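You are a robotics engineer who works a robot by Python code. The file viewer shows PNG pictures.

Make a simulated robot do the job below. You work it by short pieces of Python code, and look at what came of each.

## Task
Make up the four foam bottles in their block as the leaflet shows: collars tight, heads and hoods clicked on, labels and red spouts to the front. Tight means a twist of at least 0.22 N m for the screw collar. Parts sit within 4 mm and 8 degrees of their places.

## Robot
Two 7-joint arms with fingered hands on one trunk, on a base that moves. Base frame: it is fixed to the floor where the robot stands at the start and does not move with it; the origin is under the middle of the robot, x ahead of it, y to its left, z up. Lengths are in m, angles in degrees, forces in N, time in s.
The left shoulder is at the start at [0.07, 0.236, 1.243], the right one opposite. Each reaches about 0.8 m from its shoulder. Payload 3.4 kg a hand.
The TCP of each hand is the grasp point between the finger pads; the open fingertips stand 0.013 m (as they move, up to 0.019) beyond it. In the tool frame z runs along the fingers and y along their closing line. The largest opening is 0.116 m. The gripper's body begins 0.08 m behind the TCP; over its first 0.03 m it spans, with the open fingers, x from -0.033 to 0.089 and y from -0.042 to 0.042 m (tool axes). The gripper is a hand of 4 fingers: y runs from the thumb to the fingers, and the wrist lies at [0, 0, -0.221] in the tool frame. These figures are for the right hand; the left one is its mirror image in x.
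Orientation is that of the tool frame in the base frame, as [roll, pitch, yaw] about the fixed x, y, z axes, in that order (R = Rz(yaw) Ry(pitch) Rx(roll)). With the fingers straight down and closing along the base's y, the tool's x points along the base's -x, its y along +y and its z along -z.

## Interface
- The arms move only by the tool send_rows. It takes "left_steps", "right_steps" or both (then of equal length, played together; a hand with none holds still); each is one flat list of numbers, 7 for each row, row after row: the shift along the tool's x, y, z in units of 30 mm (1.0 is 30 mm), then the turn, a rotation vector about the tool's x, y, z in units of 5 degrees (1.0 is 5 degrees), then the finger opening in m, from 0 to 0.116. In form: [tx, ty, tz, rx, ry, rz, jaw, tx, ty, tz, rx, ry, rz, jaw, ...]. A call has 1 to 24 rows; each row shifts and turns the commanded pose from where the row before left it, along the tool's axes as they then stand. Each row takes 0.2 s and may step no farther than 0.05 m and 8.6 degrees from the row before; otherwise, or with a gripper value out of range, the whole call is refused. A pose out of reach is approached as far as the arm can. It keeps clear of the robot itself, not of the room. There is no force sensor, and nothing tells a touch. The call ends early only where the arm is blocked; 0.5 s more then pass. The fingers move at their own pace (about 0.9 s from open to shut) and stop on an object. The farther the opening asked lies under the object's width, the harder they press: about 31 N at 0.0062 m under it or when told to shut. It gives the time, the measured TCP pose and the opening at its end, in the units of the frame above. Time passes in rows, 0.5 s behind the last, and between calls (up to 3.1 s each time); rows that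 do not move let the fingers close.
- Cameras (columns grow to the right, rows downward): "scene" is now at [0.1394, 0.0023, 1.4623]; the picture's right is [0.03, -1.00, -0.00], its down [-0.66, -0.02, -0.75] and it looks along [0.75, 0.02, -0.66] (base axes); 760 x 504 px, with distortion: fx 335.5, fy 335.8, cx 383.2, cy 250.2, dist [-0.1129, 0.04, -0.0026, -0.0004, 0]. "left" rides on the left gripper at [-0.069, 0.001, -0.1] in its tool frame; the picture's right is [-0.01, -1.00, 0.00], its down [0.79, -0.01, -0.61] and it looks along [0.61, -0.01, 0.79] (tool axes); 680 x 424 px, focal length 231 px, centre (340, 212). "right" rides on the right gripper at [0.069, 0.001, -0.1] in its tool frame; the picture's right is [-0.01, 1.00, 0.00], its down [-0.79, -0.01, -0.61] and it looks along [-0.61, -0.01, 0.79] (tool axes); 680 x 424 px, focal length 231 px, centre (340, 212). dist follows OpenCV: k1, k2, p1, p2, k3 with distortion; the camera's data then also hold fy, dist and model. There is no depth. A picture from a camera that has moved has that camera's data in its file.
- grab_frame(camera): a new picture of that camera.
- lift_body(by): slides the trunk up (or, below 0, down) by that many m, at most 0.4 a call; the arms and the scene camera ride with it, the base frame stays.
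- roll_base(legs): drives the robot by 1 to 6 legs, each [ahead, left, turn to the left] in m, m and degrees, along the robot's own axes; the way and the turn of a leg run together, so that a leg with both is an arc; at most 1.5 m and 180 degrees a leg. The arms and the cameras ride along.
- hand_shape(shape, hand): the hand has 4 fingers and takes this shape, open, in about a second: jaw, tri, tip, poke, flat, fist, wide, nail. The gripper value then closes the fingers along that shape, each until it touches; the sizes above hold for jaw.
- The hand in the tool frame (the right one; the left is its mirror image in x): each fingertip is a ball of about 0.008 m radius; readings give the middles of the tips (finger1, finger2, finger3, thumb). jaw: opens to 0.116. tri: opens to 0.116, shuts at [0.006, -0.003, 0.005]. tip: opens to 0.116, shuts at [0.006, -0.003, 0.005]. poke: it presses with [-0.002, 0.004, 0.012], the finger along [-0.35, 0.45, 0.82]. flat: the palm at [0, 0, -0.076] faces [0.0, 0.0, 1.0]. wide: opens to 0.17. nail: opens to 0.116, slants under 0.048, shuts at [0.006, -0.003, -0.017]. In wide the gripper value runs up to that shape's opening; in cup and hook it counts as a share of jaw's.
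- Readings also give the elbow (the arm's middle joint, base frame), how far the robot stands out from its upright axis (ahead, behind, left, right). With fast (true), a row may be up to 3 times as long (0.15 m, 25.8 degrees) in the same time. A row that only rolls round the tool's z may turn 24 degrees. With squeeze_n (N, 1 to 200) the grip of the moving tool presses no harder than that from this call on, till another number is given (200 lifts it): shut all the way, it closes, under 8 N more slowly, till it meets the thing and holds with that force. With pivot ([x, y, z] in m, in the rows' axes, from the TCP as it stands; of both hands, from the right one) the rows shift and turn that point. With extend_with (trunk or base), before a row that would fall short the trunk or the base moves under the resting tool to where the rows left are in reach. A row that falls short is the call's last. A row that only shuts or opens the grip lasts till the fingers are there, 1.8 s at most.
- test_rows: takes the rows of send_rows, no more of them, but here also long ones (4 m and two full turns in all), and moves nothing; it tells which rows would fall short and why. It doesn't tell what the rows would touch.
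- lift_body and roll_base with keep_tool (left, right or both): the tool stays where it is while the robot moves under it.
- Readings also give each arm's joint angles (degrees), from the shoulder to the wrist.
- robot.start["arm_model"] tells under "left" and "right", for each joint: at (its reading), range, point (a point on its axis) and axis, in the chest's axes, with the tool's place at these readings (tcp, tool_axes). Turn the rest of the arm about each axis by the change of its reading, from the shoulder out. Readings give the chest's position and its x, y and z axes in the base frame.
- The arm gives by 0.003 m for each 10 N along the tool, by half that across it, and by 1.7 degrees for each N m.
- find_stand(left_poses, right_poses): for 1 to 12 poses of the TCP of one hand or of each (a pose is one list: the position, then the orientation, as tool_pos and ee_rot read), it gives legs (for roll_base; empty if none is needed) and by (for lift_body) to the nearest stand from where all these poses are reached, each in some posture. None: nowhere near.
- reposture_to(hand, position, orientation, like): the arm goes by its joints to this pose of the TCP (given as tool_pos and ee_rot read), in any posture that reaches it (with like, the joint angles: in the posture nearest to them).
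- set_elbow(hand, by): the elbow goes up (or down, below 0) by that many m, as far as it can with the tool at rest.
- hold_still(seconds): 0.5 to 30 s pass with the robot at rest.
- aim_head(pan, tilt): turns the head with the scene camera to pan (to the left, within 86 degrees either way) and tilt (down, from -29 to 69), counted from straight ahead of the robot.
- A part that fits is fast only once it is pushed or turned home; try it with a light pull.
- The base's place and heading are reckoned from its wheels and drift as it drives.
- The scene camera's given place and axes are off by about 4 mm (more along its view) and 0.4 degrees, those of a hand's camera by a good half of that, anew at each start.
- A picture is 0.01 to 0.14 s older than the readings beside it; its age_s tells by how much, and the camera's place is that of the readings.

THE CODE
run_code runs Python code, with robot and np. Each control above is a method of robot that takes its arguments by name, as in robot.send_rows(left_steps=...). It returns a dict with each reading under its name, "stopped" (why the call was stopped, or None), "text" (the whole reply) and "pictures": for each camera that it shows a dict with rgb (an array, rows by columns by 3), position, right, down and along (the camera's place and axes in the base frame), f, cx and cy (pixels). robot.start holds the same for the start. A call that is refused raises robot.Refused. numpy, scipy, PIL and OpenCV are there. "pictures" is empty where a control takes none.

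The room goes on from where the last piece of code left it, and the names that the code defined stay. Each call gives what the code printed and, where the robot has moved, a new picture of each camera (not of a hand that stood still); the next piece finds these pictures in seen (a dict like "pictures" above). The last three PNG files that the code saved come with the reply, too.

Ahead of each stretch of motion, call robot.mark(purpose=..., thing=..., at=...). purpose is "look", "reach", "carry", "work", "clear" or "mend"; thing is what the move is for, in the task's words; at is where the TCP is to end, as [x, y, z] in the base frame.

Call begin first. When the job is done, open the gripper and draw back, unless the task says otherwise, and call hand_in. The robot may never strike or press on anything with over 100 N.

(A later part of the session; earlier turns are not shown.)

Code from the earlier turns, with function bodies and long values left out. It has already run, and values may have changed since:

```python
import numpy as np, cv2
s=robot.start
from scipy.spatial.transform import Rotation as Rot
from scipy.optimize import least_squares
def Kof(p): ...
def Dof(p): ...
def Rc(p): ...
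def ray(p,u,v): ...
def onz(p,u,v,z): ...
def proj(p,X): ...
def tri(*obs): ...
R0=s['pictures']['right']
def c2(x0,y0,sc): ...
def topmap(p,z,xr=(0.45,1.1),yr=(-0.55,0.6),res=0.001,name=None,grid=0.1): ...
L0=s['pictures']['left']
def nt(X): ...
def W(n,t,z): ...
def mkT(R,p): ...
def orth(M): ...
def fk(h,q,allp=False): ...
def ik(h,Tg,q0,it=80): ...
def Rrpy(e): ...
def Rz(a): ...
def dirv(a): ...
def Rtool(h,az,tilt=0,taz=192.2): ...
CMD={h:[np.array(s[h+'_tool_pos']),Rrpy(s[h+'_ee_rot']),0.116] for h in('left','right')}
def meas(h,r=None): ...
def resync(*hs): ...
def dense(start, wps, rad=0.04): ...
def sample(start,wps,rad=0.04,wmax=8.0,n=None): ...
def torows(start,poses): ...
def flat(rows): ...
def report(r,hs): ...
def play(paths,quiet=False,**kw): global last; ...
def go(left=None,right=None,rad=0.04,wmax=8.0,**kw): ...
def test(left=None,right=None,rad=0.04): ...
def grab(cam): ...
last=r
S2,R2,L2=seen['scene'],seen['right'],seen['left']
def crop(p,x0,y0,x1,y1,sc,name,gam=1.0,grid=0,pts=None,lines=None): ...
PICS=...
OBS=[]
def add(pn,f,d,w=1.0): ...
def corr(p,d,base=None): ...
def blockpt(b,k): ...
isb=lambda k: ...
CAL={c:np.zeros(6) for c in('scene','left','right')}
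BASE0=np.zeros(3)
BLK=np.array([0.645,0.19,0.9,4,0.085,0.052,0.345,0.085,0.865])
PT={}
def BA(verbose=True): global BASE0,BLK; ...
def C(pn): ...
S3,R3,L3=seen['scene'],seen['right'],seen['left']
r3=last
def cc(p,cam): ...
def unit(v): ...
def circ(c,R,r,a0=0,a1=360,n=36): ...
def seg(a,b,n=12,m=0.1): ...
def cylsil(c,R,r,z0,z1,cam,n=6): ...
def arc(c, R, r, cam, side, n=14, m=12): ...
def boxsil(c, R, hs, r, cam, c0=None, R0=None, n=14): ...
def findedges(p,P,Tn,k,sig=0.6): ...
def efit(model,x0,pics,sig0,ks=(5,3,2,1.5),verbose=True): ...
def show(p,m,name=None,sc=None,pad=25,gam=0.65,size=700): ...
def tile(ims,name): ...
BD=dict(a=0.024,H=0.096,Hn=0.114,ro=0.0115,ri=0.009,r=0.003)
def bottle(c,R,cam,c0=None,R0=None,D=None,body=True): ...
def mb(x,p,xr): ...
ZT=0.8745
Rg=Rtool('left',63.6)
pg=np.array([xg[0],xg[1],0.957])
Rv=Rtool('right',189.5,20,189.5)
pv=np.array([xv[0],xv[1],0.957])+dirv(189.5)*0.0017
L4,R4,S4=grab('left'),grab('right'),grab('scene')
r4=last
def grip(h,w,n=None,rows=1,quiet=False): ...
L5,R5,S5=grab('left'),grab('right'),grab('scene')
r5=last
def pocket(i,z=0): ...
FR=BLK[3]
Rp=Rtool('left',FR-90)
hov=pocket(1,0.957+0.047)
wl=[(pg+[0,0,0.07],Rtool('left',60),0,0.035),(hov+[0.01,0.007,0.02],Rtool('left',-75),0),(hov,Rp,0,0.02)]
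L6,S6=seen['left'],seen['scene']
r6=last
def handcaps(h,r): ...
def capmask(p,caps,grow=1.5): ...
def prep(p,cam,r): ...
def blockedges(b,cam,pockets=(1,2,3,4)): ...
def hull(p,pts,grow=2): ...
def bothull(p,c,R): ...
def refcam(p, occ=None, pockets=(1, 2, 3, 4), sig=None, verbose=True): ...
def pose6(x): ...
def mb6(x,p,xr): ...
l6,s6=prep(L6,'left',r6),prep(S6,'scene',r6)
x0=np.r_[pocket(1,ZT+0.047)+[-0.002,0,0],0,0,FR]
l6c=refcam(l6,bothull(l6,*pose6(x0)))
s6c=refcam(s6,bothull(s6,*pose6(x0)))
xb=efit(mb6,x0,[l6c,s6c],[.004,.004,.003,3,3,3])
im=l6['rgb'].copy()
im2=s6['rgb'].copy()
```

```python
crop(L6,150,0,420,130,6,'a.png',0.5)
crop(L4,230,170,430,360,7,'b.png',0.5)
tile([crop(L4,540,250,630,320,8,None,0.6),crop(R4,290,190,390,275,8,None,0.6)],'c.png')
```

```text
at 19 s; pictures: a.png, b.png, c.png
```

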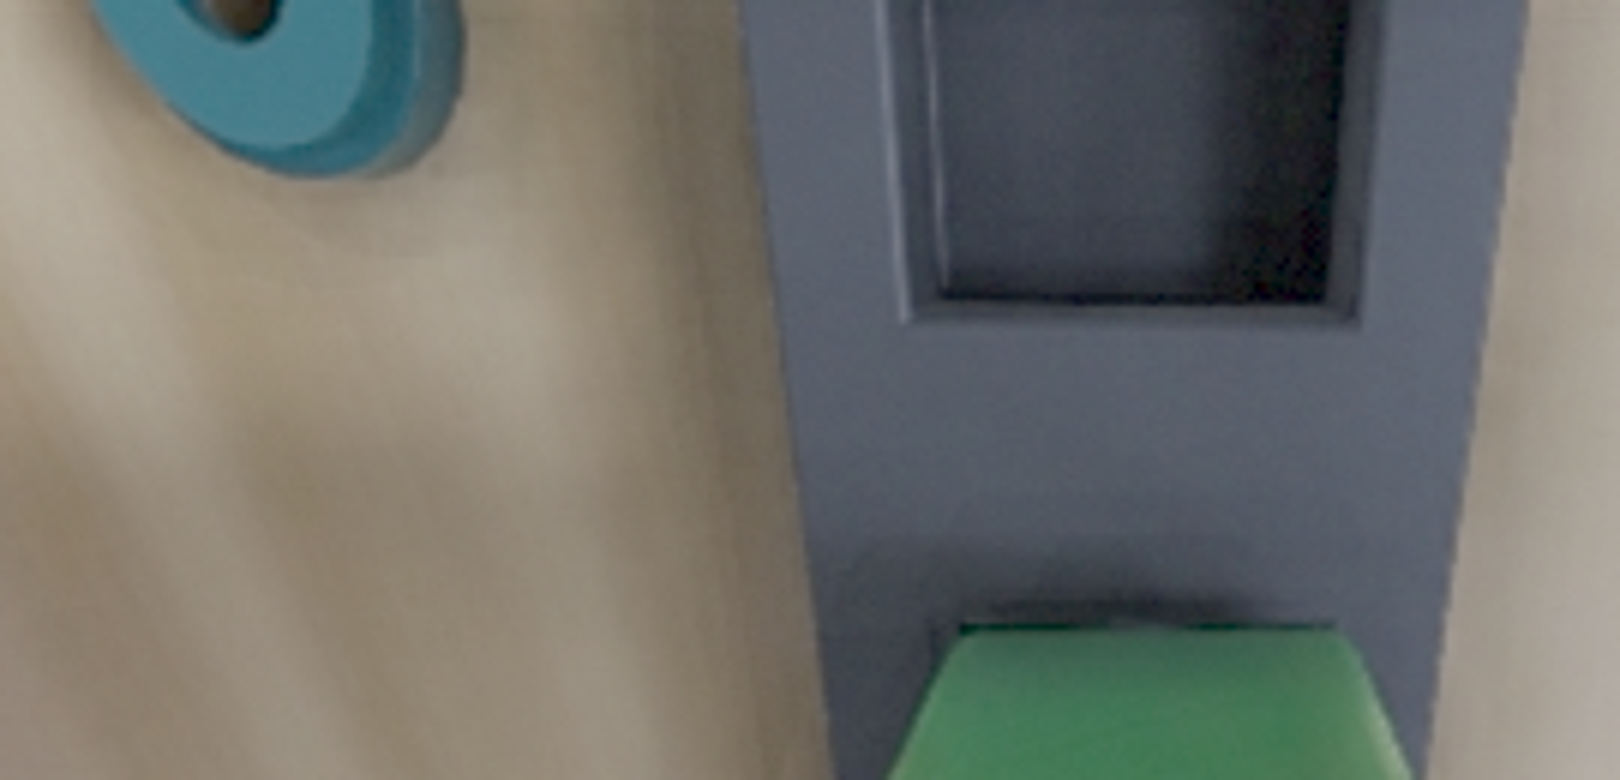

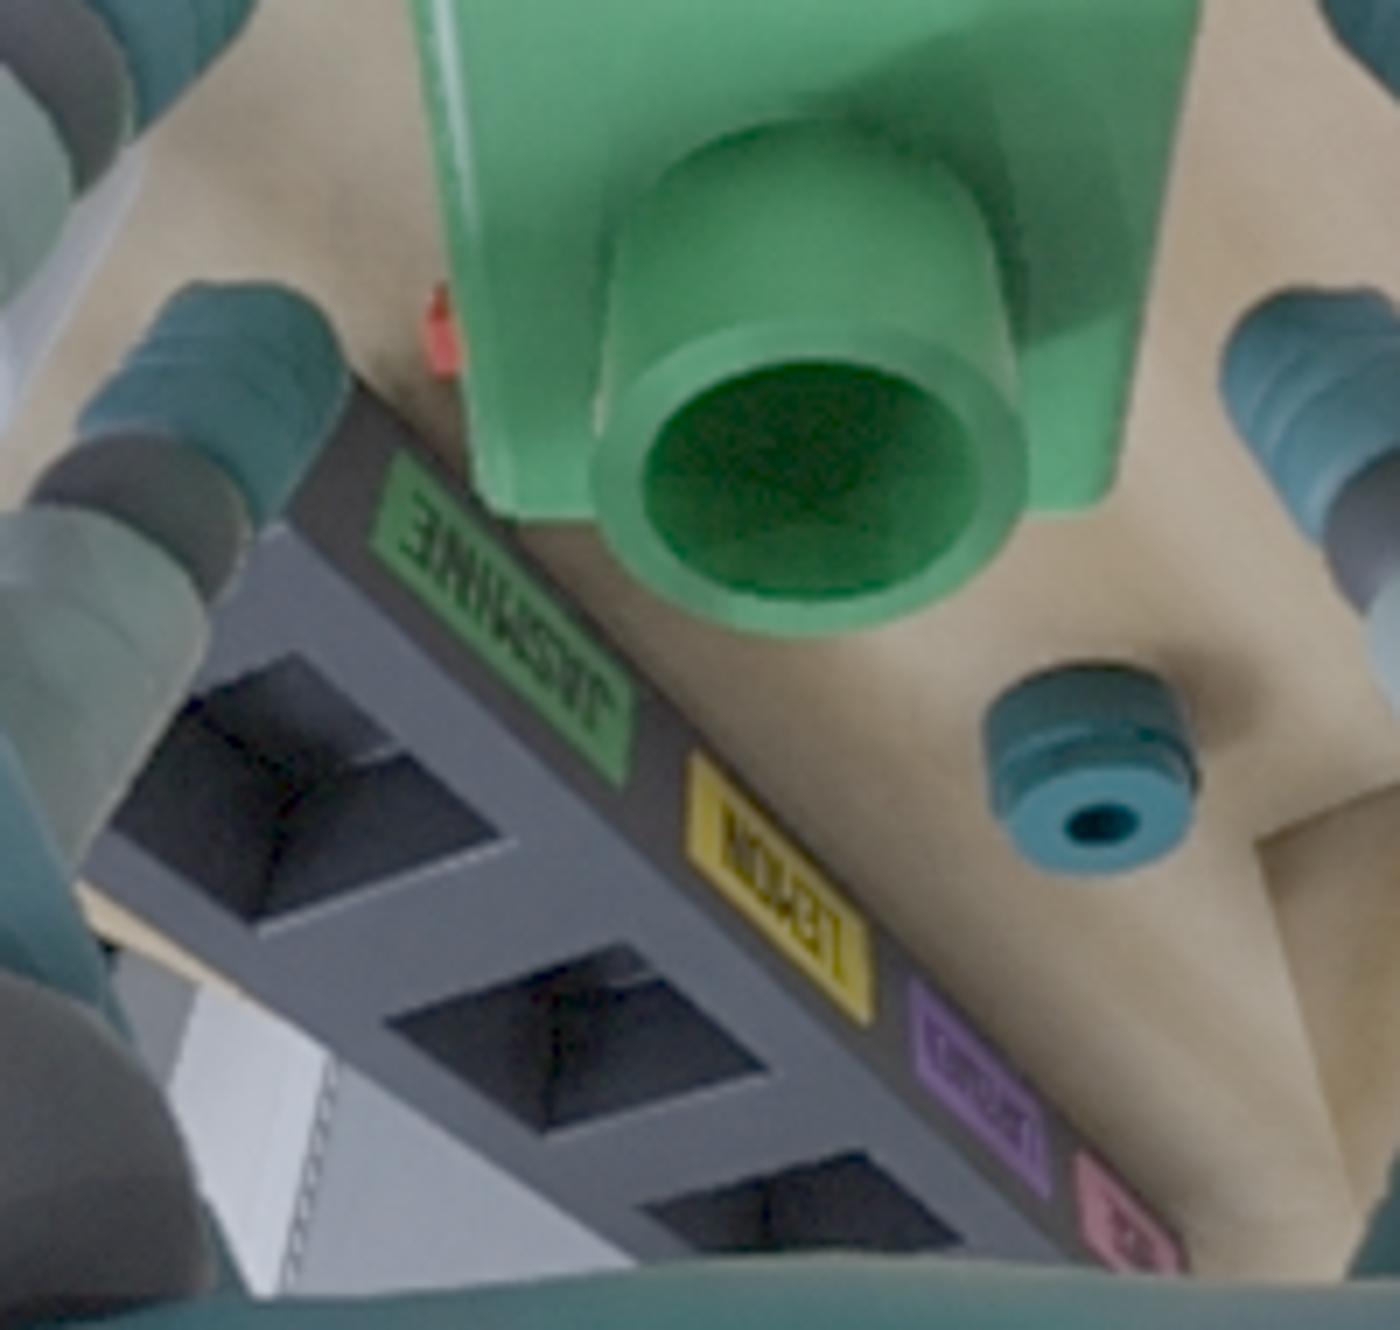

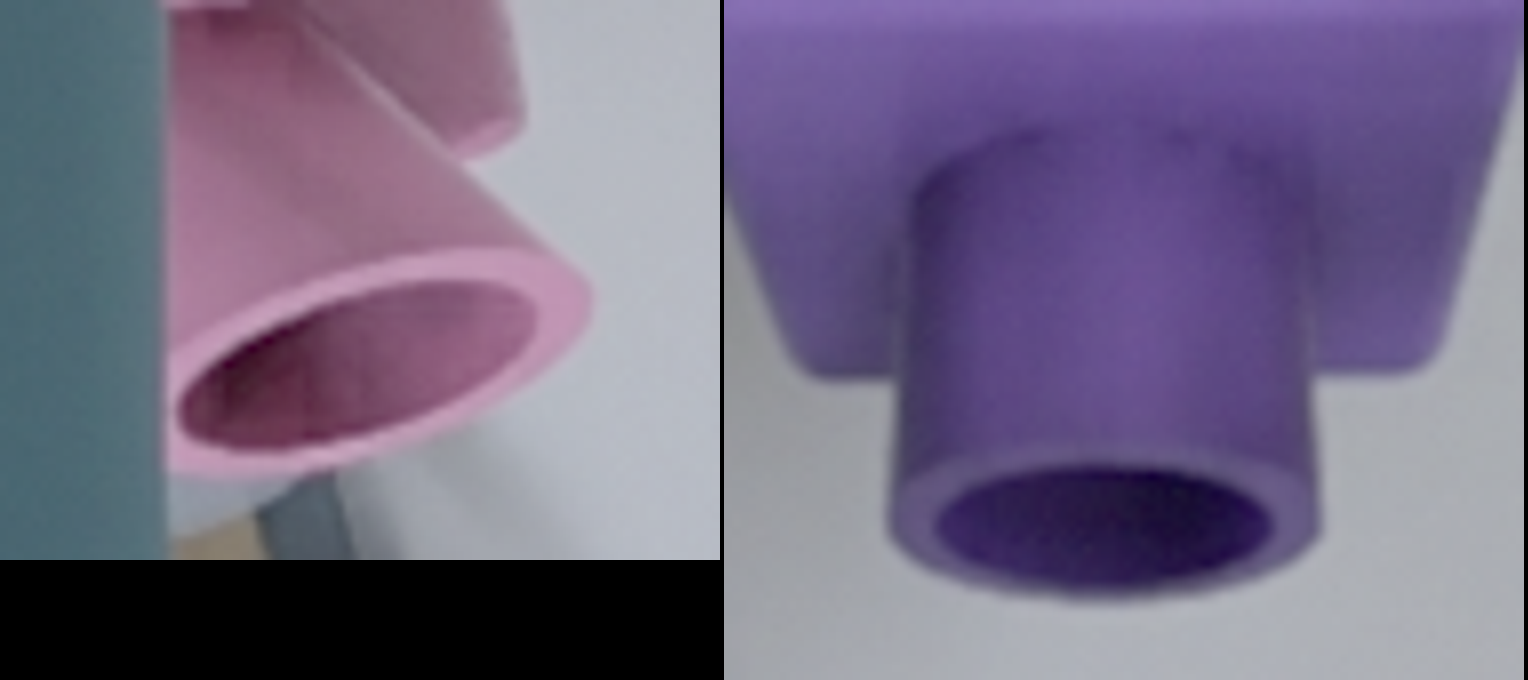

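```python
PICS['L4']=(L4,'left',0);PICS['R4']=(R4,'right',0);PICS['L6']=(L6,'left',0)
add('L6',c2(150,0,6),{'2bl':(905,324),'2fl':(1360,326)})
add('L4',c2(230,170,7),{'green':(810,478),'colA':(1100,823),'Bbl':(283,522),'1bl':(299,651),'1br':(510,838),'1fr':(255,930),'2bl':(625,939),'2br':(773,1073),'2fr':(545,1138),'2fl':(383,1021),'3bl':(863,1150),'3fl':(633,1206)})
add('L4',c2(540,250,8),{'pink':(358,365)})
add('R4',c2(290,190,8),{'purple':(1104-724,524)})
PERT={}
LINES=[('L6',c2(150,0,6)(741,20),'Bbl','Bbr'),('L6',c2(150,0,6)(833,760),'Bbl','Bbr'),('L6',c2(150,0,6)(1527,20),'Bfl','Bfr'),('L6',c2(150,0,6)(1432,740),'Bfl','Bfr')]
def BA(verbose=True,pts=True):
    global BLK,BASE0
    names=sorted({o[1] for o in OBS if not isb(o[1])});pns=list(PICS)
    for k in names:
        if k not in PT:
            ob=[(PICS[o[0]][0],*o[2]) for o in OBS if o[1]==k]
            PT[k]=tri(*ob)[0] if len(ob)>1 else onz(*ob[0],0.89)
    x0=np.r_[CAL['scene'],CAL['left'],CAL['right'],BASE0,BLK,np.concatenate([PERT.get(p,np.zeros(6)) for p in pns]),np.concatenate([PT[k] for k in names])]
    n0=30+6*len(pns);P0=x0[n0:].copy()
    def un(x): return {'scene':x[:6],'left':x[6:12],'right':x[12:18]},x[18:21],x[21:30],dict(zip(names,x[n0:].reshape(-1,3))),dict(zip(pns,x[30:n0].reshape(-1,6)))
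    byp={pn:[o for o in OBS if o[0]==pn] for pn in PICS}
    def res(x,raw=False):
        C_,b0,b,pt,pe=un(x);out=[];tags=[]
        for pn,ob in byp.items():
            if not ob: continue
            p,c,old=PICS[pn];q=corr(p,C_[c]+pe[pn],b0 if old else None)
            X=np.array([blockpt(b,o[1]) if isb(o[1]) else pt[o[1]] for o in ob])
            e=(np.atleast_2d(proj(q,X))-np.array([o[2] for o in ob]))
            if raw: tags+=[(pn,o[1],np.round(ee,2)) for o,ee in zip(ob,e)]
            out.append((e*np.array([o[3] for o in ob])[:,None]/0.35).ravel())
            for l in LINES:
                if l[0]==pn:
                    o_,d_=ray(q,*l[1]);A,B=blockpt(b,l[2]),blockpt(b,l[3]);out.append([unit(np.cross(A-o_,B-o_))@d_*q['f']/0.35])
        if raw: return tags
        out+=[C_['scene']/([0.003,0.003,0.005]+[0.005]*3),C_['left']/([0.002]*3+[0.003]*3),C_['right']/([0.002]*3+[0.003]*3),b0/[0.006,0.006,0.006],(x[n0:]-P0)/0.1,x[30:n0]/np.tile([0.0006]*3+[0.0018]*3,len(pns))]
        return np.concatenate(out)
    o=least_squares(res,x0,loss='soft_l1',x_scale='jac',max_nfev=40)
    C_,BASE0,BLK,pt,pe=un(o.x);CAL.update(C_);PT.update(pt);PERT.update(pe)
    sd=np.sqrt(np.diag(np.linalg.inv(o.jac.T@o.jac)))
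    if verbose:
        for i,c in enumerate(('scene','left','right')): print(c,np.round(CAL[c][:3]*1000,1),np.round(np.degrees(CAL[c][3:]),2),'sd',np.round(sd[i*6:i*6+3]*1000,1),np.round(np.degrees(sd[i*6+3:i*6+6]),2))
        print('base',BASE0,'block',BLK,'sd',sd[21:30])
        t=res(o.x,True);print('rms',np.sqrt(np.mean([e[2]**2 for e in t])),[e for e in t if np.abs(e[2]).max()>0.9])
        for k in pns: print(k,np.round(PERT[k][:3]*1000,1),np.round(np.degrees(PERT[k][3:]),2))
        if pts:
            for k in names: print(k,PT[k],nt(PT[k]))
def C(pn):
    p,c,old=PICS[pn];return corr(p,CAL[c]+PERT.get(pn,0),BASE0 if old else None)
BA()
```

```text
scene [ 0.6 -2.8 -5.3] [-0.04  0.21  0.17] sd [1.7 2.  1.7] [0.16 0.14 0.12]
left [-1.5  0.2  1.4] [-0.15  0.03  0.09] sd [0.8 1.2 1.4] [0.1  0.12 0.13]
right [1.3 2.4 1.4] [-0.17 -0.06 -0.05] sd [1.7 1.6 1.4] [0.15 0.11 0.12]
base [-0.0031  0.0003  0.0007] block [0.6402 0.1881 0.9082 3.7874 0.0845 0.051  0.3461 0.0816 0.8752] sd [0.0006 0.0009 0.0019 0.1146 0.0002 0.0002 0.001  0.0004 0.0021]
rms 0.38669724087140955 [('P1', 'hoodC', array([-0.08,  1.1 ])), ('S2', 'rackfr', array([0.04, 2.36])), ('S2', 'rackbr', array([-1.09, -2.01])), ('R2', 'Bfr0', array([ 0.37, -0.94])), ('R2', 'rackfr', array([-0.03,  2.16])), ('L6', '2bl', array([ 1.19, -0.25])), ('L6', '2fl', array([-1.13,  0.15]))]
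S0 [-0.   0.  -0.1] [-0.01 -0.01  0.  ]
P1 [ 0.  0. -0.] [-0.03  0.01  0.02]
R0 [-0.   0.2 -0.2] [-0.1   0.03  0.01]
S2 [ 0.  -0.1  0.1] [ 0.04  0.02 -0.  ]
R2 [ 0.6 -0.   0.1] [ 0.06 -0.03  0.05]
L2 [ 0.  -0.  -0.1] [ 0.03 -0.04  0.2 ]
L3 [ 0.3  0.1 -0.7] [-0.03  0.09 -0.03]
R3 [-0.3  0.2  0.1] [-0.04 -0.01 -0.11]
L4 [-0.7  0.8  0. ] [-0.06 -0.01 -0.07]
R4 [-0.1 -0.2  0. ] [ 0.01 -0.    0.  ]
L6 [ 0.1 -0.9  2.3] [ 0.01 -0.    0.02]
colA [0.7391 0.2327 0.8935] [0.7716 0.0713 0.8935]
colB [0.8306 0.1769 0.8932] [ 0.8493 -0.0026  0.8932]
colC [ 0.937  -0.1414  0.8928] [ 0.8859 -0.3362  0.8928]
colD [ 0.8607 -0.3421  0.8944] [ 0.769  -0.5163  0.8944]
green [0.7666 0.4132 0.9901] [0.8366 0.2419 0.9901]
headA [0.7072 0.3647 0.8929] [0.7683 0.207  0.8929]
headB [ 0.7832 -0.0795  0.8904] [ 0.7487 -0.2432  0.8904]
headC [0.9138 0.0039 0.8921] [ 0.894  -0.1893  0.8921]
hoodA [0.6518 0.4152 0.9169] [0.7248 0.268  0.9169]
hoodB [0.8901 0.1422 0.934 ] [ 0.9001 -0.0491  0.934 ]
hoodC [ 0.9478 -0.0408  0.9162] [ 0.9178 -0.2402  0.9162]
hoodD [ 0.7451 -0.405   0.9196] [ 0.6427 -0.5533  0.9196]
pink [0.8588 0.3234 0.9899] [0.9078 0.1346 0.9899]
pump1 [0.7823 0.15   1.0222] [ 0.7963 -0.0187  1.0222]
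pump2 [0.8034 0.0719 1.019 ] [ 0.8005 -0.0995  1.019 ]
pump3 [ 0.8181 -0.0062  1.0206] [ 0.7983 -0.179   1.0206]
pump4 [ 0.8319 -0.084   1.0237] [ 0.7953 -0.2579  1.0237]
purple [ 0.9116 -0.2539  0.9893] [ 0.8374 -0.4408  0.9893]
rackbr [ 0.8568 -0.1196  0.9919] [ 0.8122 -0.298   0.9919]
rackfr [ 0.8236 -0.1263  0.991 ] [ 0.7783 -0.2975  0.991 ]
yellow [0.8793 0.0715 0.9879] [ 0.8746 -0.1159  0.9879]
at 19 s; pictures: none, as the robot has not moved
```

```python
OBS[:]=[o for o in OBS if o[0]!='L6']
add('L6',c2(150,0,6),{'2bl':(911,320),'2fl':(1354,322)})
BA(pts=False)
ZT=0.875
def withmask(pn,r):
    q=C(pn);q['mask']=prep(PICS[pn][0],PICS[pn][1],r)['mask'];q['cam']=PICS[pn][1];return q
def mbr(x,p,xr):
    D=dict(BD,a=x[3],H=x[4],Hn=x[5],ro=x[6],ri=x[7])
    return bottle(np.array([x[0],x[1],x[8]]),Rz(x[2]),p['position'],np.array([xr[0],xr[1],ZT]),Rz(xr[2]),D)
sg=[.01,.01,5,.003,.005,.005,.002,.002,.003]
l3,l4,r3_,r4_,s2=C('L3'),C('L4'),C('R3'),C('R4'),C('S2')
xg=efit(mbr,[0.7666,0.4132,63.6,0.024,0.095,0.115,0.0125,0.0096,ZT],[l3,l4,s2],sg,ks=(3,2,1.5))
xv=efit(mbr,[0.9116,-0.2539,9.5,0.024,0.095,0.115,0.0125,0.0096,ZT],[r3_,r4_,s2],sg,ks=(3,2,1.5))
tile([show(p,mbr(xg,p,xg),size=700) for p in(l3,l4)]+[show(p,mbr(xv,p,xv),size=700) for p in(r4_,)],'a.png')
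```

```text
scene [ 0.7 -2.8 -5.3] [-0.05  0.21  0.17] sd [1.7 2.  1.7] [0.16 0.14 0.12]
left [-1.4  0.4  1.6] [-0.15  0.04  0.09] sd [0.7 1.2 1.4] [0.1  0.12 0.13]
right [1.1 2.3 1.3] [-0.17 -0.06 -0.05] sd [1.6 1.6 1.4] [0.15 0.11 0.12]
base [-0.0031  0.0003  0.0007] block [0.6402 0.1879 0.9082 3.7907 0.0845 0.051  0.3461 0.0817 0.8752] sd [0.0006 0.0008 0.0019 0.1144 0.0002 0.0002 0.001  0.0004 0.0021]
rms 0.3769287795831578 [('P1', 'hoodC', array([-0.08,  1.1 ])), ('S2', 'rackfr', array([0.04, 2.36])), ('S2', 'rackbr', array([-1.09, -2.01])), ('R2', 'Bfr0', array([ 0.39, -0.97])), ('R2', 'rackfr', array([-0.03,  2.17]))]
S0 [-0.   0.  -0.1] [-0.01 -0.01  0.  ]
P1 [ 0.  0. -0.] [-0.03  0.01  0.02]
R0 [-0.   0.2 -0.2] [-0.1   0.03  0.02]
S2 [ 0.1 -0.1  0.1] [ 0.04  0.02 -0.  ]
R2 [ 0.6 -0.   0.1] [ 0.06 -0.04  0.05]
L2 [ 0.  -0.1 -0.1] [ 0.03 -0.04  0.2 ]
L3 [ 0.3  0.1 -0.7] [-0.03  0.09 -0.03]
R3 [-0.3  0.2  0.1] [-0.04 -0.01 -0.11]
L4 [-0.7  0.8  0. ] [-0.06 -0.02 -0.07]
R4 [-0.1 -0.2  0. ] [ 0.01 -0.    0.  ]
L6 [ 0.1 -0.7  1.8] [ 0.01 -0.    0.02]
fit [ 0.7665  0.4128 63.8551  0.0241  0.0967  0.117   0.0125  0.0096  0.8737] 
 sd [0.     0.0001 0.2117 0.0001 0.0005 0.0003 0.0001 0.     0.0003] n 345 med res px 0.25
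fit [ 0.9132 -0.2539  9.7305  0.0247  0.0952  0.1168  0.0108  0.0107  0.8727] 
 sd [0.0002 0.     0.1795 0.0001 0.0003 0.0002 0.0002 0.0001 0.0003] n 318 med res px 0.31
at 19 s; pictures: a.png
```

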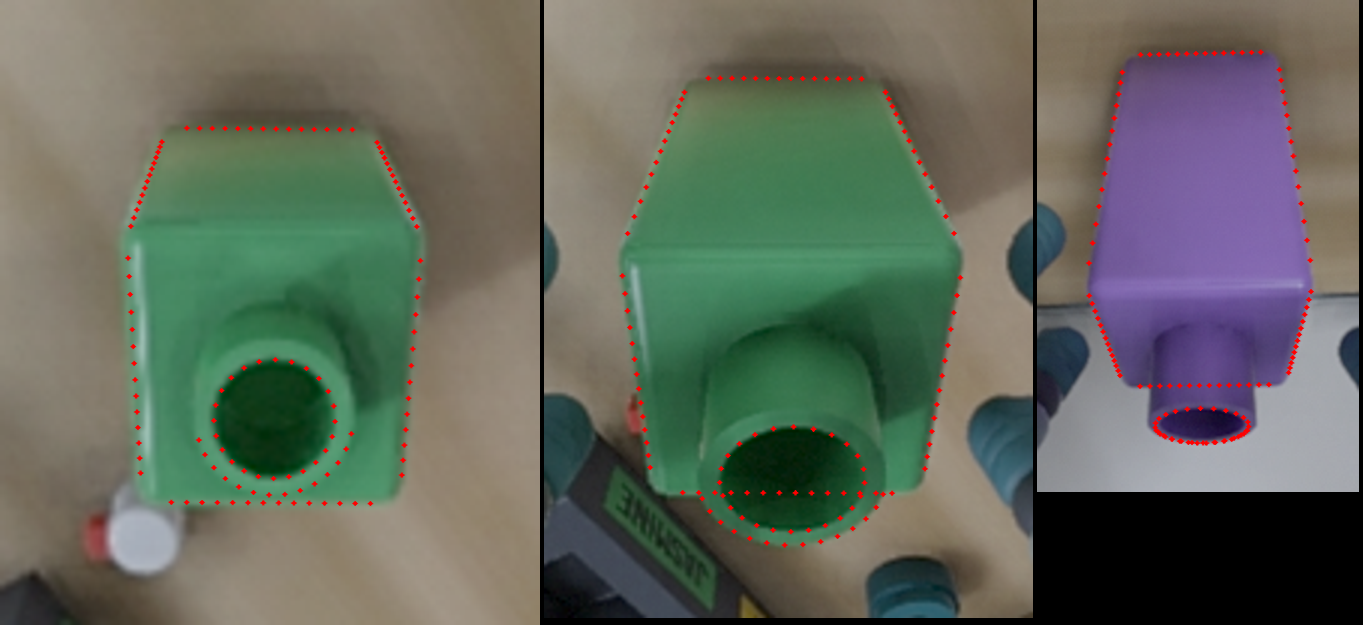

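```python
ZT=0.8742;BD.update(a=0.0241,H=0.096,Hn=0.116,ro=0.0125,ri=0.0096)
l6=withmask('L6',r6);l6['mask'][:]=False;s6=prep(S6,'scene',r6)
x0=np.r_[pocket(1,ZT+0.047)+[-0.002,-0.001,0],0,0,FR]
s6c=refcam(s6,bothull(s6,*pose6(x0)))
for ps in ([l6],[l6,s6c]):
    xb=efit(mb6,x0,ps,[.003,.003,.002,2,3,2]);print('offset mm',(xb[:3]-pocket(1,BLK[2]))*1000)
tile([show(p,mb6(xb,p,xb)+blockedges(BLK,p['position'],(1,2))[:8],size=900,gam=0.5) for p in(l6,s6c)],'a.png')
```

```text
cam corr scene [ 1.9 -0.6  2.9] [-0.   -0.14 -0.02]
fit [ 0.6289  0.3085  0.9233 -0.5226  1.1375  5.0924] 
 sd [0.0002 0.0001 0.0002 0.1525 0.1365 0.3788] n 82 med res px 0.32
offset mm [-2.8678 -5.8242 15.1058]
fit [ 0.6277  0.3087  0.9224 -1.539   1.7764  4.8102] 
 sd [0.0002 0.0001 0.0002 0.132  0.1608 0.2618] n 131 med res px 0.25
offset mm [-4.0882 -5.7013 14.25  ]
at 19 s; pictures: a.png
```

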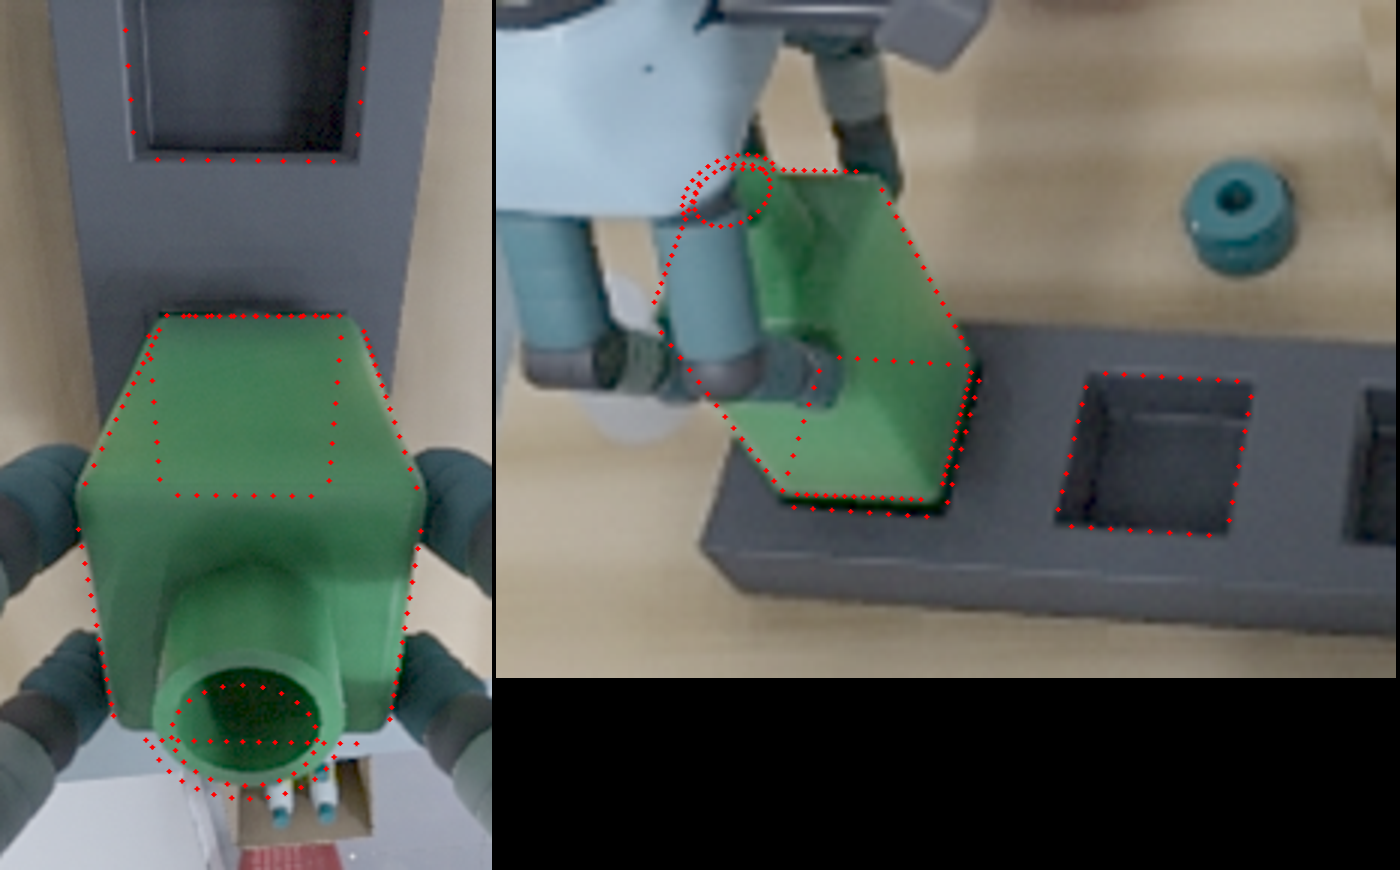

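```python
def carry(c,R,pa,pb):
    Q=Rc(pb)@Rc(pa).T;return pb['position']+Q@(c-pa['position']),Q@R
def to6(c,R):
    z=R[:,2];rv=np.cross([0,0,1],z);rv=rv/max(np.linalg.norm(rv),1e-9)*np.arccos(np.clip(z[2],-1,1))
    Y=Rot.from_rotvec(rv).as_matrix().T@R;return np.r_[c,np.degrees(rv[:2]),np.degrees(np.arctan2(Y[1,0],Y[0,0]))]
x0=to6(*carry(np.array([xg[0],xg[1],ZT]),Rz(xg[2]+90),l4,l6));print(x0)
for ps in ([l6],[l6,s6c]):
    xb=efit(mb6,x0,ps,[.003,.003,.002,2,3,2],ks=(6,4,3,2,1.5));print('offset mm',(xb[:3]-pocket(1,BLK[2]))*1000)
tile([show(p,mb6(xb,p,xb)+blockedges(BLK,p['position'],(1,2))[:8],size=900,gam=0.5) for p in(l6,s6c)],'a.png')
```

```text
[ 0.6286  0.3095  0.9198 -0.2536 -0.0469  3.9811]
fit [ 0.6293  0.3089  0.922  -0.1294  0.7911  4.4022] 
 sd [0.0002 0.0001 0.0002 0.0931 0.1091 0.3264] n 117 med res px 0.25
offset mm [-2.4415 -5.4362 13.8254]
fit [ 0.6283  0.3091  0.9215 -0.3031  1.2929  5.1111] 
 sd [0.0001 0.0001 0.0001 0.0768 0.0776 0.2602] n 164 med res px 0.2
offset mm [-3.4557 -5.2936 13.3649]
at 19 s; pictures: a.png
```

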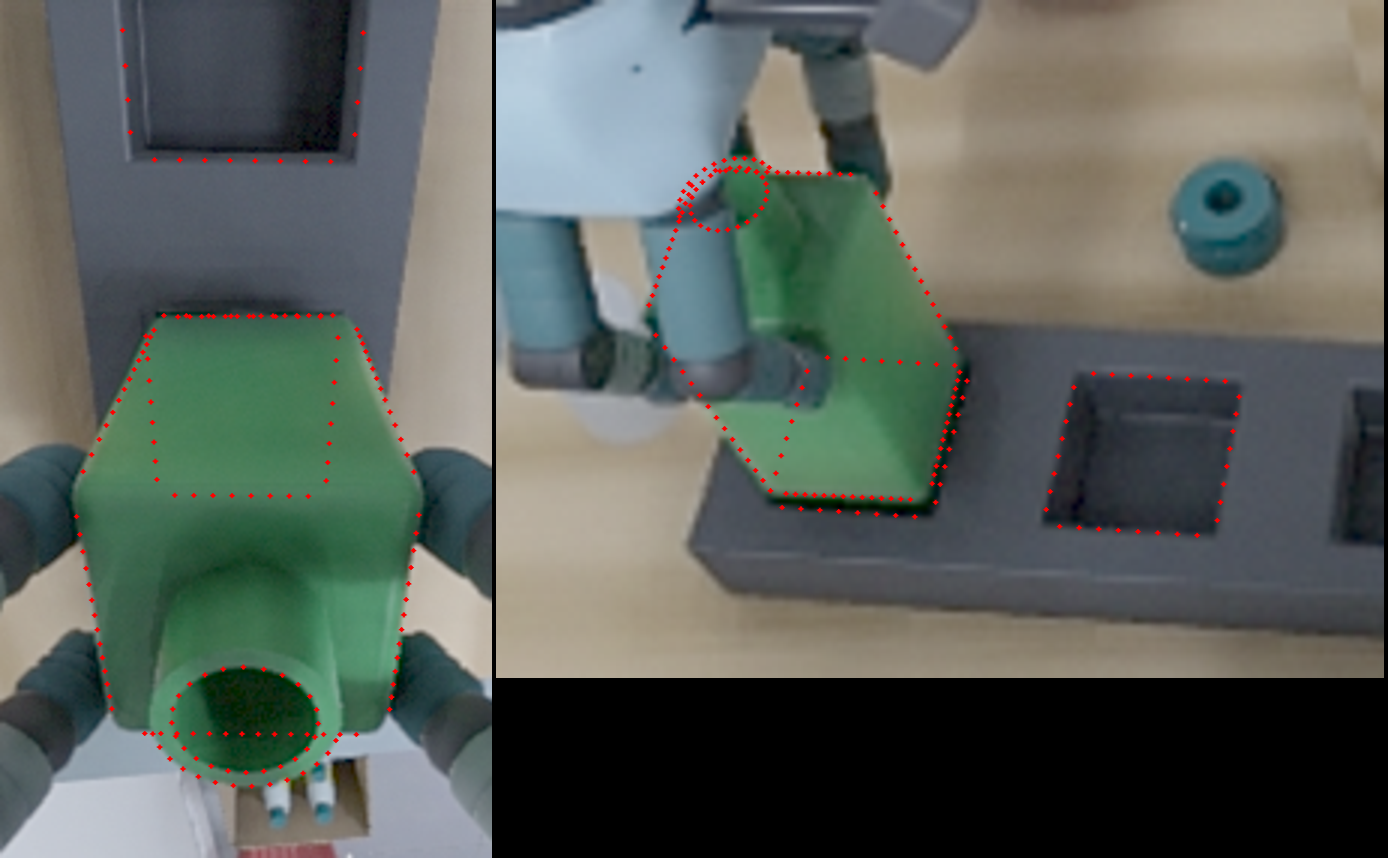

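```python
for nm,p,r_,h in [('L3',L3,r3,'left'),('L4',L4,r4,'left'),('L5',L5,r5,'left'),('L6',L6,r6,'left'),('R3',R3,r3,'right'),('R4',R4,r4,'right'),('R5',R5,r5,'right')]:
    pp,R=meas(h,r_);print(nm,R.T@(p['position']-pp)*1000,np.round(Rot.from_matrix(R.T@Rc(p)).as_euler('xyz',degrees=True),2))
for nm,r_ in(('r3',r3),('r4',r4),('r5',r5),('r6',r6)):
    for h in('left','right'):
        T=fk(h,r_[h+'_joint angles']);Rch=orth(np.array(r_['chest axes']).T);pf=Rch@T[:3,3]+r_['chest position']
        print(nm,h,'fk-read',(pf-meas(h,r_)[0])*1000)
g=grab('left');print(g['position'],L6['position'],meas('left')[0])
```

```text
L3 [ -68.2087    0.8173 -102.0208] [-37.39   0.01 -90.56]
L4 [ -66.7282   -0.4567 -100.016 ] [-37.31  -0.07 -90.54]
L5 [-69.9038   0.7091 -99.9211] [-37.51   0.03 -90.57]
L6 [ -69.1382    0.5009 -102.1586] [-37.42   0.04 -90.43]
R3 [  68.3966    2.7285 -100.9538] [-37.23  -0.05  90.45]
R4 [ 67.0289   0.0566 -99.7504] [-37.3    0.06  90.54]
R5 [ 67.5271   1.156  -99.9327] [-37.24   0.05  90.57]
r3 left fk-read [-3.2135 -1.1567  3.5627]
r3 right fk-read [-3.3211  0.0321  1.5783]
r4 left fk-read [-3.97   -2.7335  1.5976]
r4 right fk-read [-3.1531 -2.0636  1.377 ]
r5 left fk-read [-3.1613 -0.2725  1.331 ]
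r5 right fk-read [-3.3837 -0.5531  1.216 ]
r6 left fk-read [-1.4232  0.6133  1.2574]
r6 right fk-read [-1.4036  0.3774  1.4284]
[0.6342 0.2438 1.1059] [0.6342 0.2438 1.1059] [0.6292 0.3124 1.0035]
at 19 s; pictures: none, as the robot has not moved
```

```python
MOUNT={}
for h,pp in(('left',[(L3,r3),(L4,r4),(L5,r5),(L6,r6),(L0,s)]),('right',[(R3,r3),(R4,r4),(R5,r5),(R0,s)])):
    MOUNT[h]=(np.array([-0.069 if h=='left' else 0.069,0.001,-0.1]),Rot.from_matrix([meas(h,b)[1].T@Rc(a) for a,b in pp]).mean().as_matrix())
def tcpfromcam(h,p):
    R=Rc(p)@MOUNT[h][1].T;return p['position']-R@MOUNT[h][0],R
cm={'L3':(np.array([0.7665,0.4135,1.07]),Rtool('left',64)),'L4':(pg,Rg),'L5':(pg,Rg),'L6':(hov,Rp),
    'R3':(np.array([0.914,-0.256,0.953])-Rtool('right',195,20,195)[:,2]*0.11,Rtool('right',195,20,195)),'R4':(pv,Rv),'R5':(pv,Rv)}
for nm,p,r_,h in [('L3',L3,r3,'left'),('L4',L4,r4,'left'),('L5',L5,r5,'left'),('L6',L6,r6,'left'),('R3',R3,r3,'right'),('R4',R4,r4,'right'),('R5',R5,r5,'right')]:
    a,R=tcpfromcam(h,p);b,Rm=meas(h,r_)
    print(nm,'cam-cmd',np.round((a-cm[nm][0])*1000,1),np.round(np.degrees(Rot.from_matrix(R@cm[nm][1].T).as_rotvec()),2),'read-cmd',np.round((b-cm[nm][0])*1000,1),np.round(np.degrees(Rot.from_matrix(Rm@cm[nm][1].T).as_rotvec()),2))
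for p in(S2,S3,S4,S5,S6): print(p['position'],p['along'])
```

```text
L3 cam-cmd [-1.3 -0.9  1.5] [-0.11 -0.07 -0.17] read-cmd [-1.2 -0.1 -0.5] [-0.13 -0.05 -0.2 ]
L4 cam-cmd [-0.9 -1.2  0.7] [-0.   -0.03  0.02] read-cmd [-1.2  1.3  0.8] [-0.13 -0.05  0.  ]
L5 cam-cmd [-1.4 -0.1  0.1] [-0.14  0.15 -0.16] read-cmd [-2.1 -0.6  0.1] [-0.04  0.13 -0.2 ]
L6 cam-cmd [-2.6 -1.2  1.7] [-0.19 -0.08 -0.04] read-cmd [-2.2 -1.1 -0.5] [-0.19 -0.11  0.06]
R3 cam-cmd [0.5 1.6 0.3] [-0.07 -0.06 -0.08] read-cmd [ 0.7 -0.1 -0.7] [ 0.03 -0.1  -0.1 ]
R4 cam-cmd [1.7 0.9 0.7] [ 0.2  -0.28 -0.29] read-cmd [-0.4  1.5  0.2] [ 0.14 -0.28 -0.27]
R5 cam-cmd [1.  0.7 1.4] [ 0.19 -0.22 -0.32] read-cmd [-0.4  0.4  1. ] [ 0.14 -0.28 -0.27]
[0.385  0.0614 1.4433] [ 0.5665  0.0722 -0.8209]
[0.3857 0.0614 1.4432] [ 0.5659  0.0722 -0.8213]
[0.3858 0.0614 1.4436] [ 0.5659  0.0722 -0.8213]
[0.3862 0.0615 1.4435] [ 0.5657  0.0721 -0.8215]
[0.3854 0.0615 1.4387] [ 0.5661  0.0721 -0.8212]
at 19 s; pictures: none, as the robot has not moved
```

```python
BIAS={'left':(np.array([-1.6,-0.5,0.5])*1e-3,np.radians([-0.13,-0.02,-0.08])),'right':(np.array([0.5,0.85,0.5])*1e-3,np.radians([0.1,-0.2,-0.2]))}
def blend(h,p,r_,cmd,w=0.6):
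    a,Ra=tcpfromcam(h,p);b,Rb=meas(h,r_)
    pos=w*cmd[0]+(1-w)*(a+b)/2;R=Rot.from_matrix([cmd[1],Ra,Rb]).mean([w*0.7+1e-6,(1-w*0.7)/2,(1-w*0.7)/2]).as_matrix()
    q=dict(p);q['position']=pos+R@MOUNT[h][0];q['right'],q['down'],q['along']=(R@MOUNT[h][1]).T;q['tcp']=(pos,R);return q
def biased(h,c): return [c[0]+BIAS[h][0],Rot.from_rotvec(BIAS[h][1]).as_matrix()@c[1]]
for nm,p,r_,h in [('L3',L3,r3,'left'),('L4',L4,r4,'left'),('L6',L6,r6,'left'),('R3',R3,r3,'right'),('R4',R4,r4,'right')]:
    PICS[nm]=(blend(h,p,r_,biased(h,cm[nm])),h,0)
for h in CMD: CMD[h][:2]=biased(h,CMD[h])
BA(pts=False)
l3,l4=C('L3'),C('L4')
l6=withmask('L6',r6);l6['mask'][:]=False;s6=prep(S6,'scene',r6)
xb0=xb.copy()
s6c=refcam(s6,bothull(s6,*pose6(xb0)))
for ps in ([l6],[l6,s6c]):
    xb=efit(mb6,xb0,ps,[.003,.003,.002,2,3,2],ks=(6,4,3,2,1.5));print('offset mm',(xb[:3]-pocket(1,BLK[2]))*1000)
```

```text
scene [ 0.9 -2.9 -5.3] [-0.05  0.19  0.16] sd [1.7 2.  1.7] [0.16 0.14 0.12]
left [-0.9  0.6  1.6] [-0.11  0.03  0.06] sd [0.7 1.2 1.4] [0.1  0.12 0.12]
right [0.8 2.5 1.6] [-0.17 -0.04 -0.06] sd [1.5 1.6 1.4] [0.15 0.11 0.12]
base [-0.0031  0.0004  0.0006] block [0.6404 0.188  0.9079 3.8235 0.0845 0.051  0.3463 0.0817 0.8749] sd [0.0006 0.0007 0.0019 0.1143 0.0002 0.0002 0.001  0.0004 0.0021]
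rms 0.3782283798409014 [('P1', 'hoodC', array([-0.09,  1.09])), ('S2', 'rackfr', array([0.03, 2.41])), ('S2', 'rackbr', array([-1.11, -2.02])), ('R2', 'Bfr0', array([ 0.41, -0.96])), ('R2', 'rackfr', array([-0.03,  2.11]))]
S0 [-0.   0.  -0.1] [-0.01 -0.    0.01]
P1 [-0.  0. -0.] [-0.03  0.    0.02]
R0 [-0.   0.2 -0.1] [-0.09  0.03  0.01]
S2 [ 0.1 -0.1  0.1] [ 0.04  0.02 -0.01]
R2 [0.6 0.  0.1] [ 0.05 -0.04  0.04]
L2 [-0.1 -0.1 -0.1] [ 0.05 -0.07  0.16]
L3 [ 0.2  0.1 -1.2] [-0.07  0.08 -0.02]
R3 [0.  0.1 0.1] [-0.03  0.01 -0.12]
L4 [-0.4  0.8  0.2] [-0.03  0.   -0.1 ]
R4 [-0.5 -0.2  0. ] [ 0.01 -0.02  0.  ]
L6 [ 0.1 -0.6  1.1] [0.01 0.   0.02]
cam corr scene [ 1.7 -0.6  2.9] [ 0.   -0.12 -0.04]
fit [ 0.6295  0.3091  0.9217 -0.1427  0.8001  4.4755] 
 sd [0.0002 0.0001 0.0002 0.0942 0.1112 0.328 ] n 117 med res px 0.25
offset mm [-2.4563 -5.4726 13.7775]
fit [ 0.6285  0.3092  0.9212 -0.3148  1.2947  5.1623] 
 sd [0.0001 0.0001 0.0001 0.0771 0.0776 0.2578] n 164 med res px 0.21
offset mm [-3.4557 -5.3233 13.3142]
at 19 s; pictures: none, as the robot has not moved
```

```python
def moved(h,a,b):
    Q=b[1]@a[1].T;return b[0]+Q@(CMD[h][0]-a[0]),Q@CMD[h][1]
def snap(*cams,w=0.6):
    out=[]
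    for c in cams:
        p=grab(c)
        if c!='scene': p=blend(c,p,last,CMD[c],w)
        out.append(prep(p,c,last))
    return out
xb=np.array([0.629,0.30915,0.9215,-0.2,1.0,4.7])
tgt=(pocket(1,BLK[2]+0.004),Rz(BLK[3]))
pp,RR=moved('left',pose6(xb),tgt)
robot.mark(purpose="carry",thing="green bottle",at=list(pp))
go(left=[(pp,RR,0,0.007)])
l7,s7=snap('left','scene');l7['mask'][:]=False
x0=to6(*tgt)
s7c=refcam(s7,bothull(s7,*tgt))
for ps in ([l7],[l7,s7c]):
    xb=efit(mb6,x0,ps,[.002,.002,.002,2,2,2],ks=(6,4,3,2,1.5));print('offset mm',(xb[:3]-pocket(1,BLK[2]))*1000)
tile([show(p,mb6(xb,p,xb)[:4]+blockedges(BLK,p['position'],(1,2))[:8],size=900,gam=0.5) for p in(l7,s7c)],'a.png')
```

```text
left pos [0.6319 0.3184 0.9947] nt [0.6849 0.1777 0.9947] err mm [ 0.6  0.3 -0.2] rot err [-0.    0.02  0.31] open 0.0446 q [91.6, 55.9, -95.9, 118.0, -92.2, 84.8, -126.9] elbow nt [0.5095 0.4353 1.2396]
t 20.0 stopped None chest [0.2649, 0.0424, 1.2384]
cam corr scene [ 3.1 -0.5  3.4] [-0.   -0.26 -0.02]
fit [ 0.6325  0.3146  0.9131  0.1002 -0.0709  3.8328] 
 sd [0.0002 0.0001 0.0002 0.1028 0.101  0.2753] n 116 med res px 0.31
offset mm [0.6011 0.0953 5.2428]
fit [ 0.6318  0.3147  0.9126 -0.1392  0.3111  4.3832] 
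 sd [0.0002 0.0001 0.0001 0.0766 0.0912 0.2401] n 160 med res px 0.22
offset mm [-0.1497  0.1827  4.717 ]
at 20 s; pictures: scene, left, a.png
```

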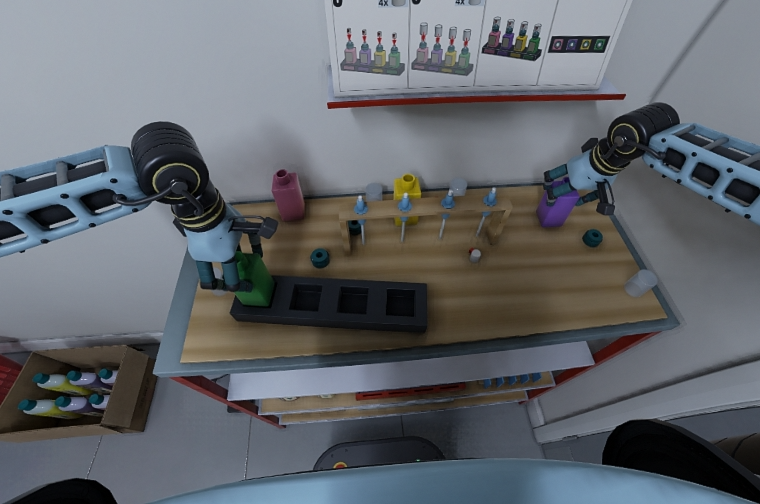

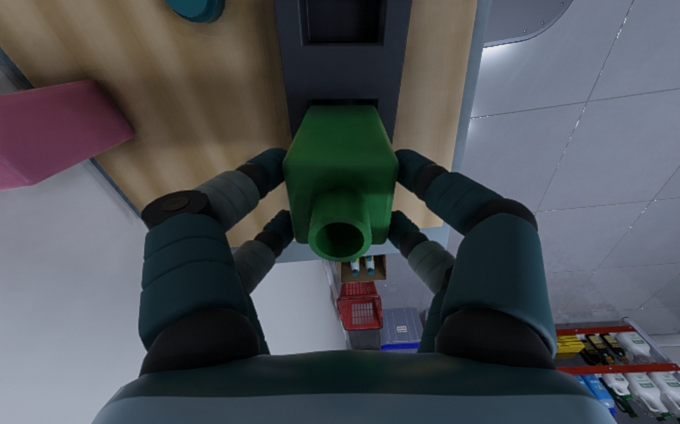

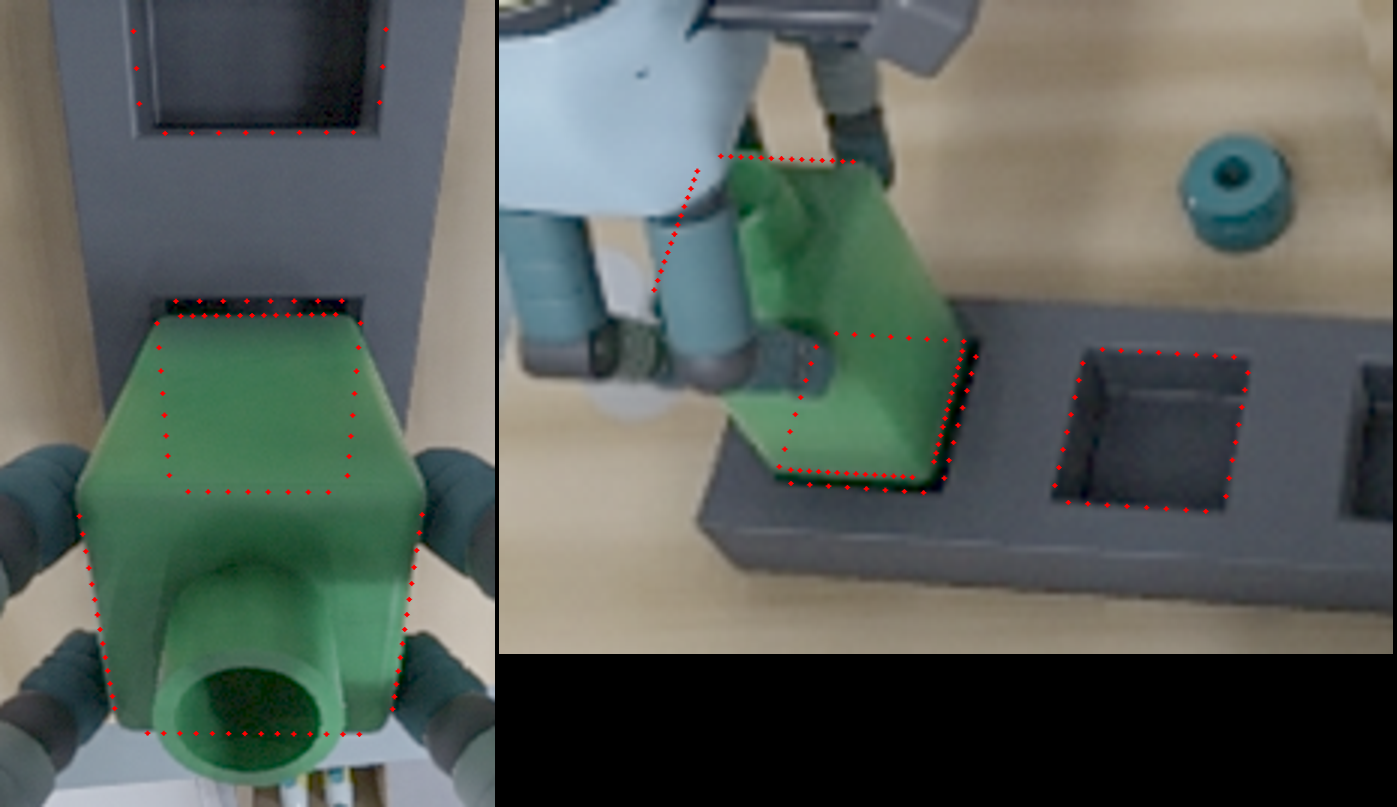

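```python
pp=CMD['left'][0]+[0,0,-0.033]
robot.mark(purpose="carry",thing="green bottle",at=list(pp))
go(left=[(pp,CMD['left'][1],0,0.01)])
l8,s8=snap('left','scene');l8['mask'][:]=False
x0=xb+[0,0,-0.033,0,0,0]
xb=efit(mb6,x0,[l8],[.002,.002,.002,2,2,2],ks=(6,4,3,2,1.5));print('offset mm',(xb[:3]-pocket(1,BLK[2]))*1000)
tile([show(p,mb6(xb,p,xb)+blockedges(BLK,p['position'],(1,2))[:8],size=700,gam=0.5) for p in(l8,s8)],'a.png')
```

```text
left pos [0.6316 0.3174 0.9634] nt [0.6844 0.1768 0.9634] err mm [ 0.3 -0.7  1.5] rot err [-0.1  -0.08  0.31] open 0.0446 q [88.2, 55.4, -97.8, 117.1, -96.1, 81.4, -126.8] elbow nt [0.5112 0.4302 1.2279]
t 21.3 stopped None chest [0.2626, 0.041, 1.2399]
fit [ 0.6327  0.3132  0.8809 -0.484  -0.1355  3.6845] 
 sd [0.0002 0.0002 0.0001 0.1291 0.0904 0.3833] n 102 med res px 0.18
offset mm [  0.7604  -1.3046 -26.9465]
at 21 s; pictures: scene, left, a.png
```

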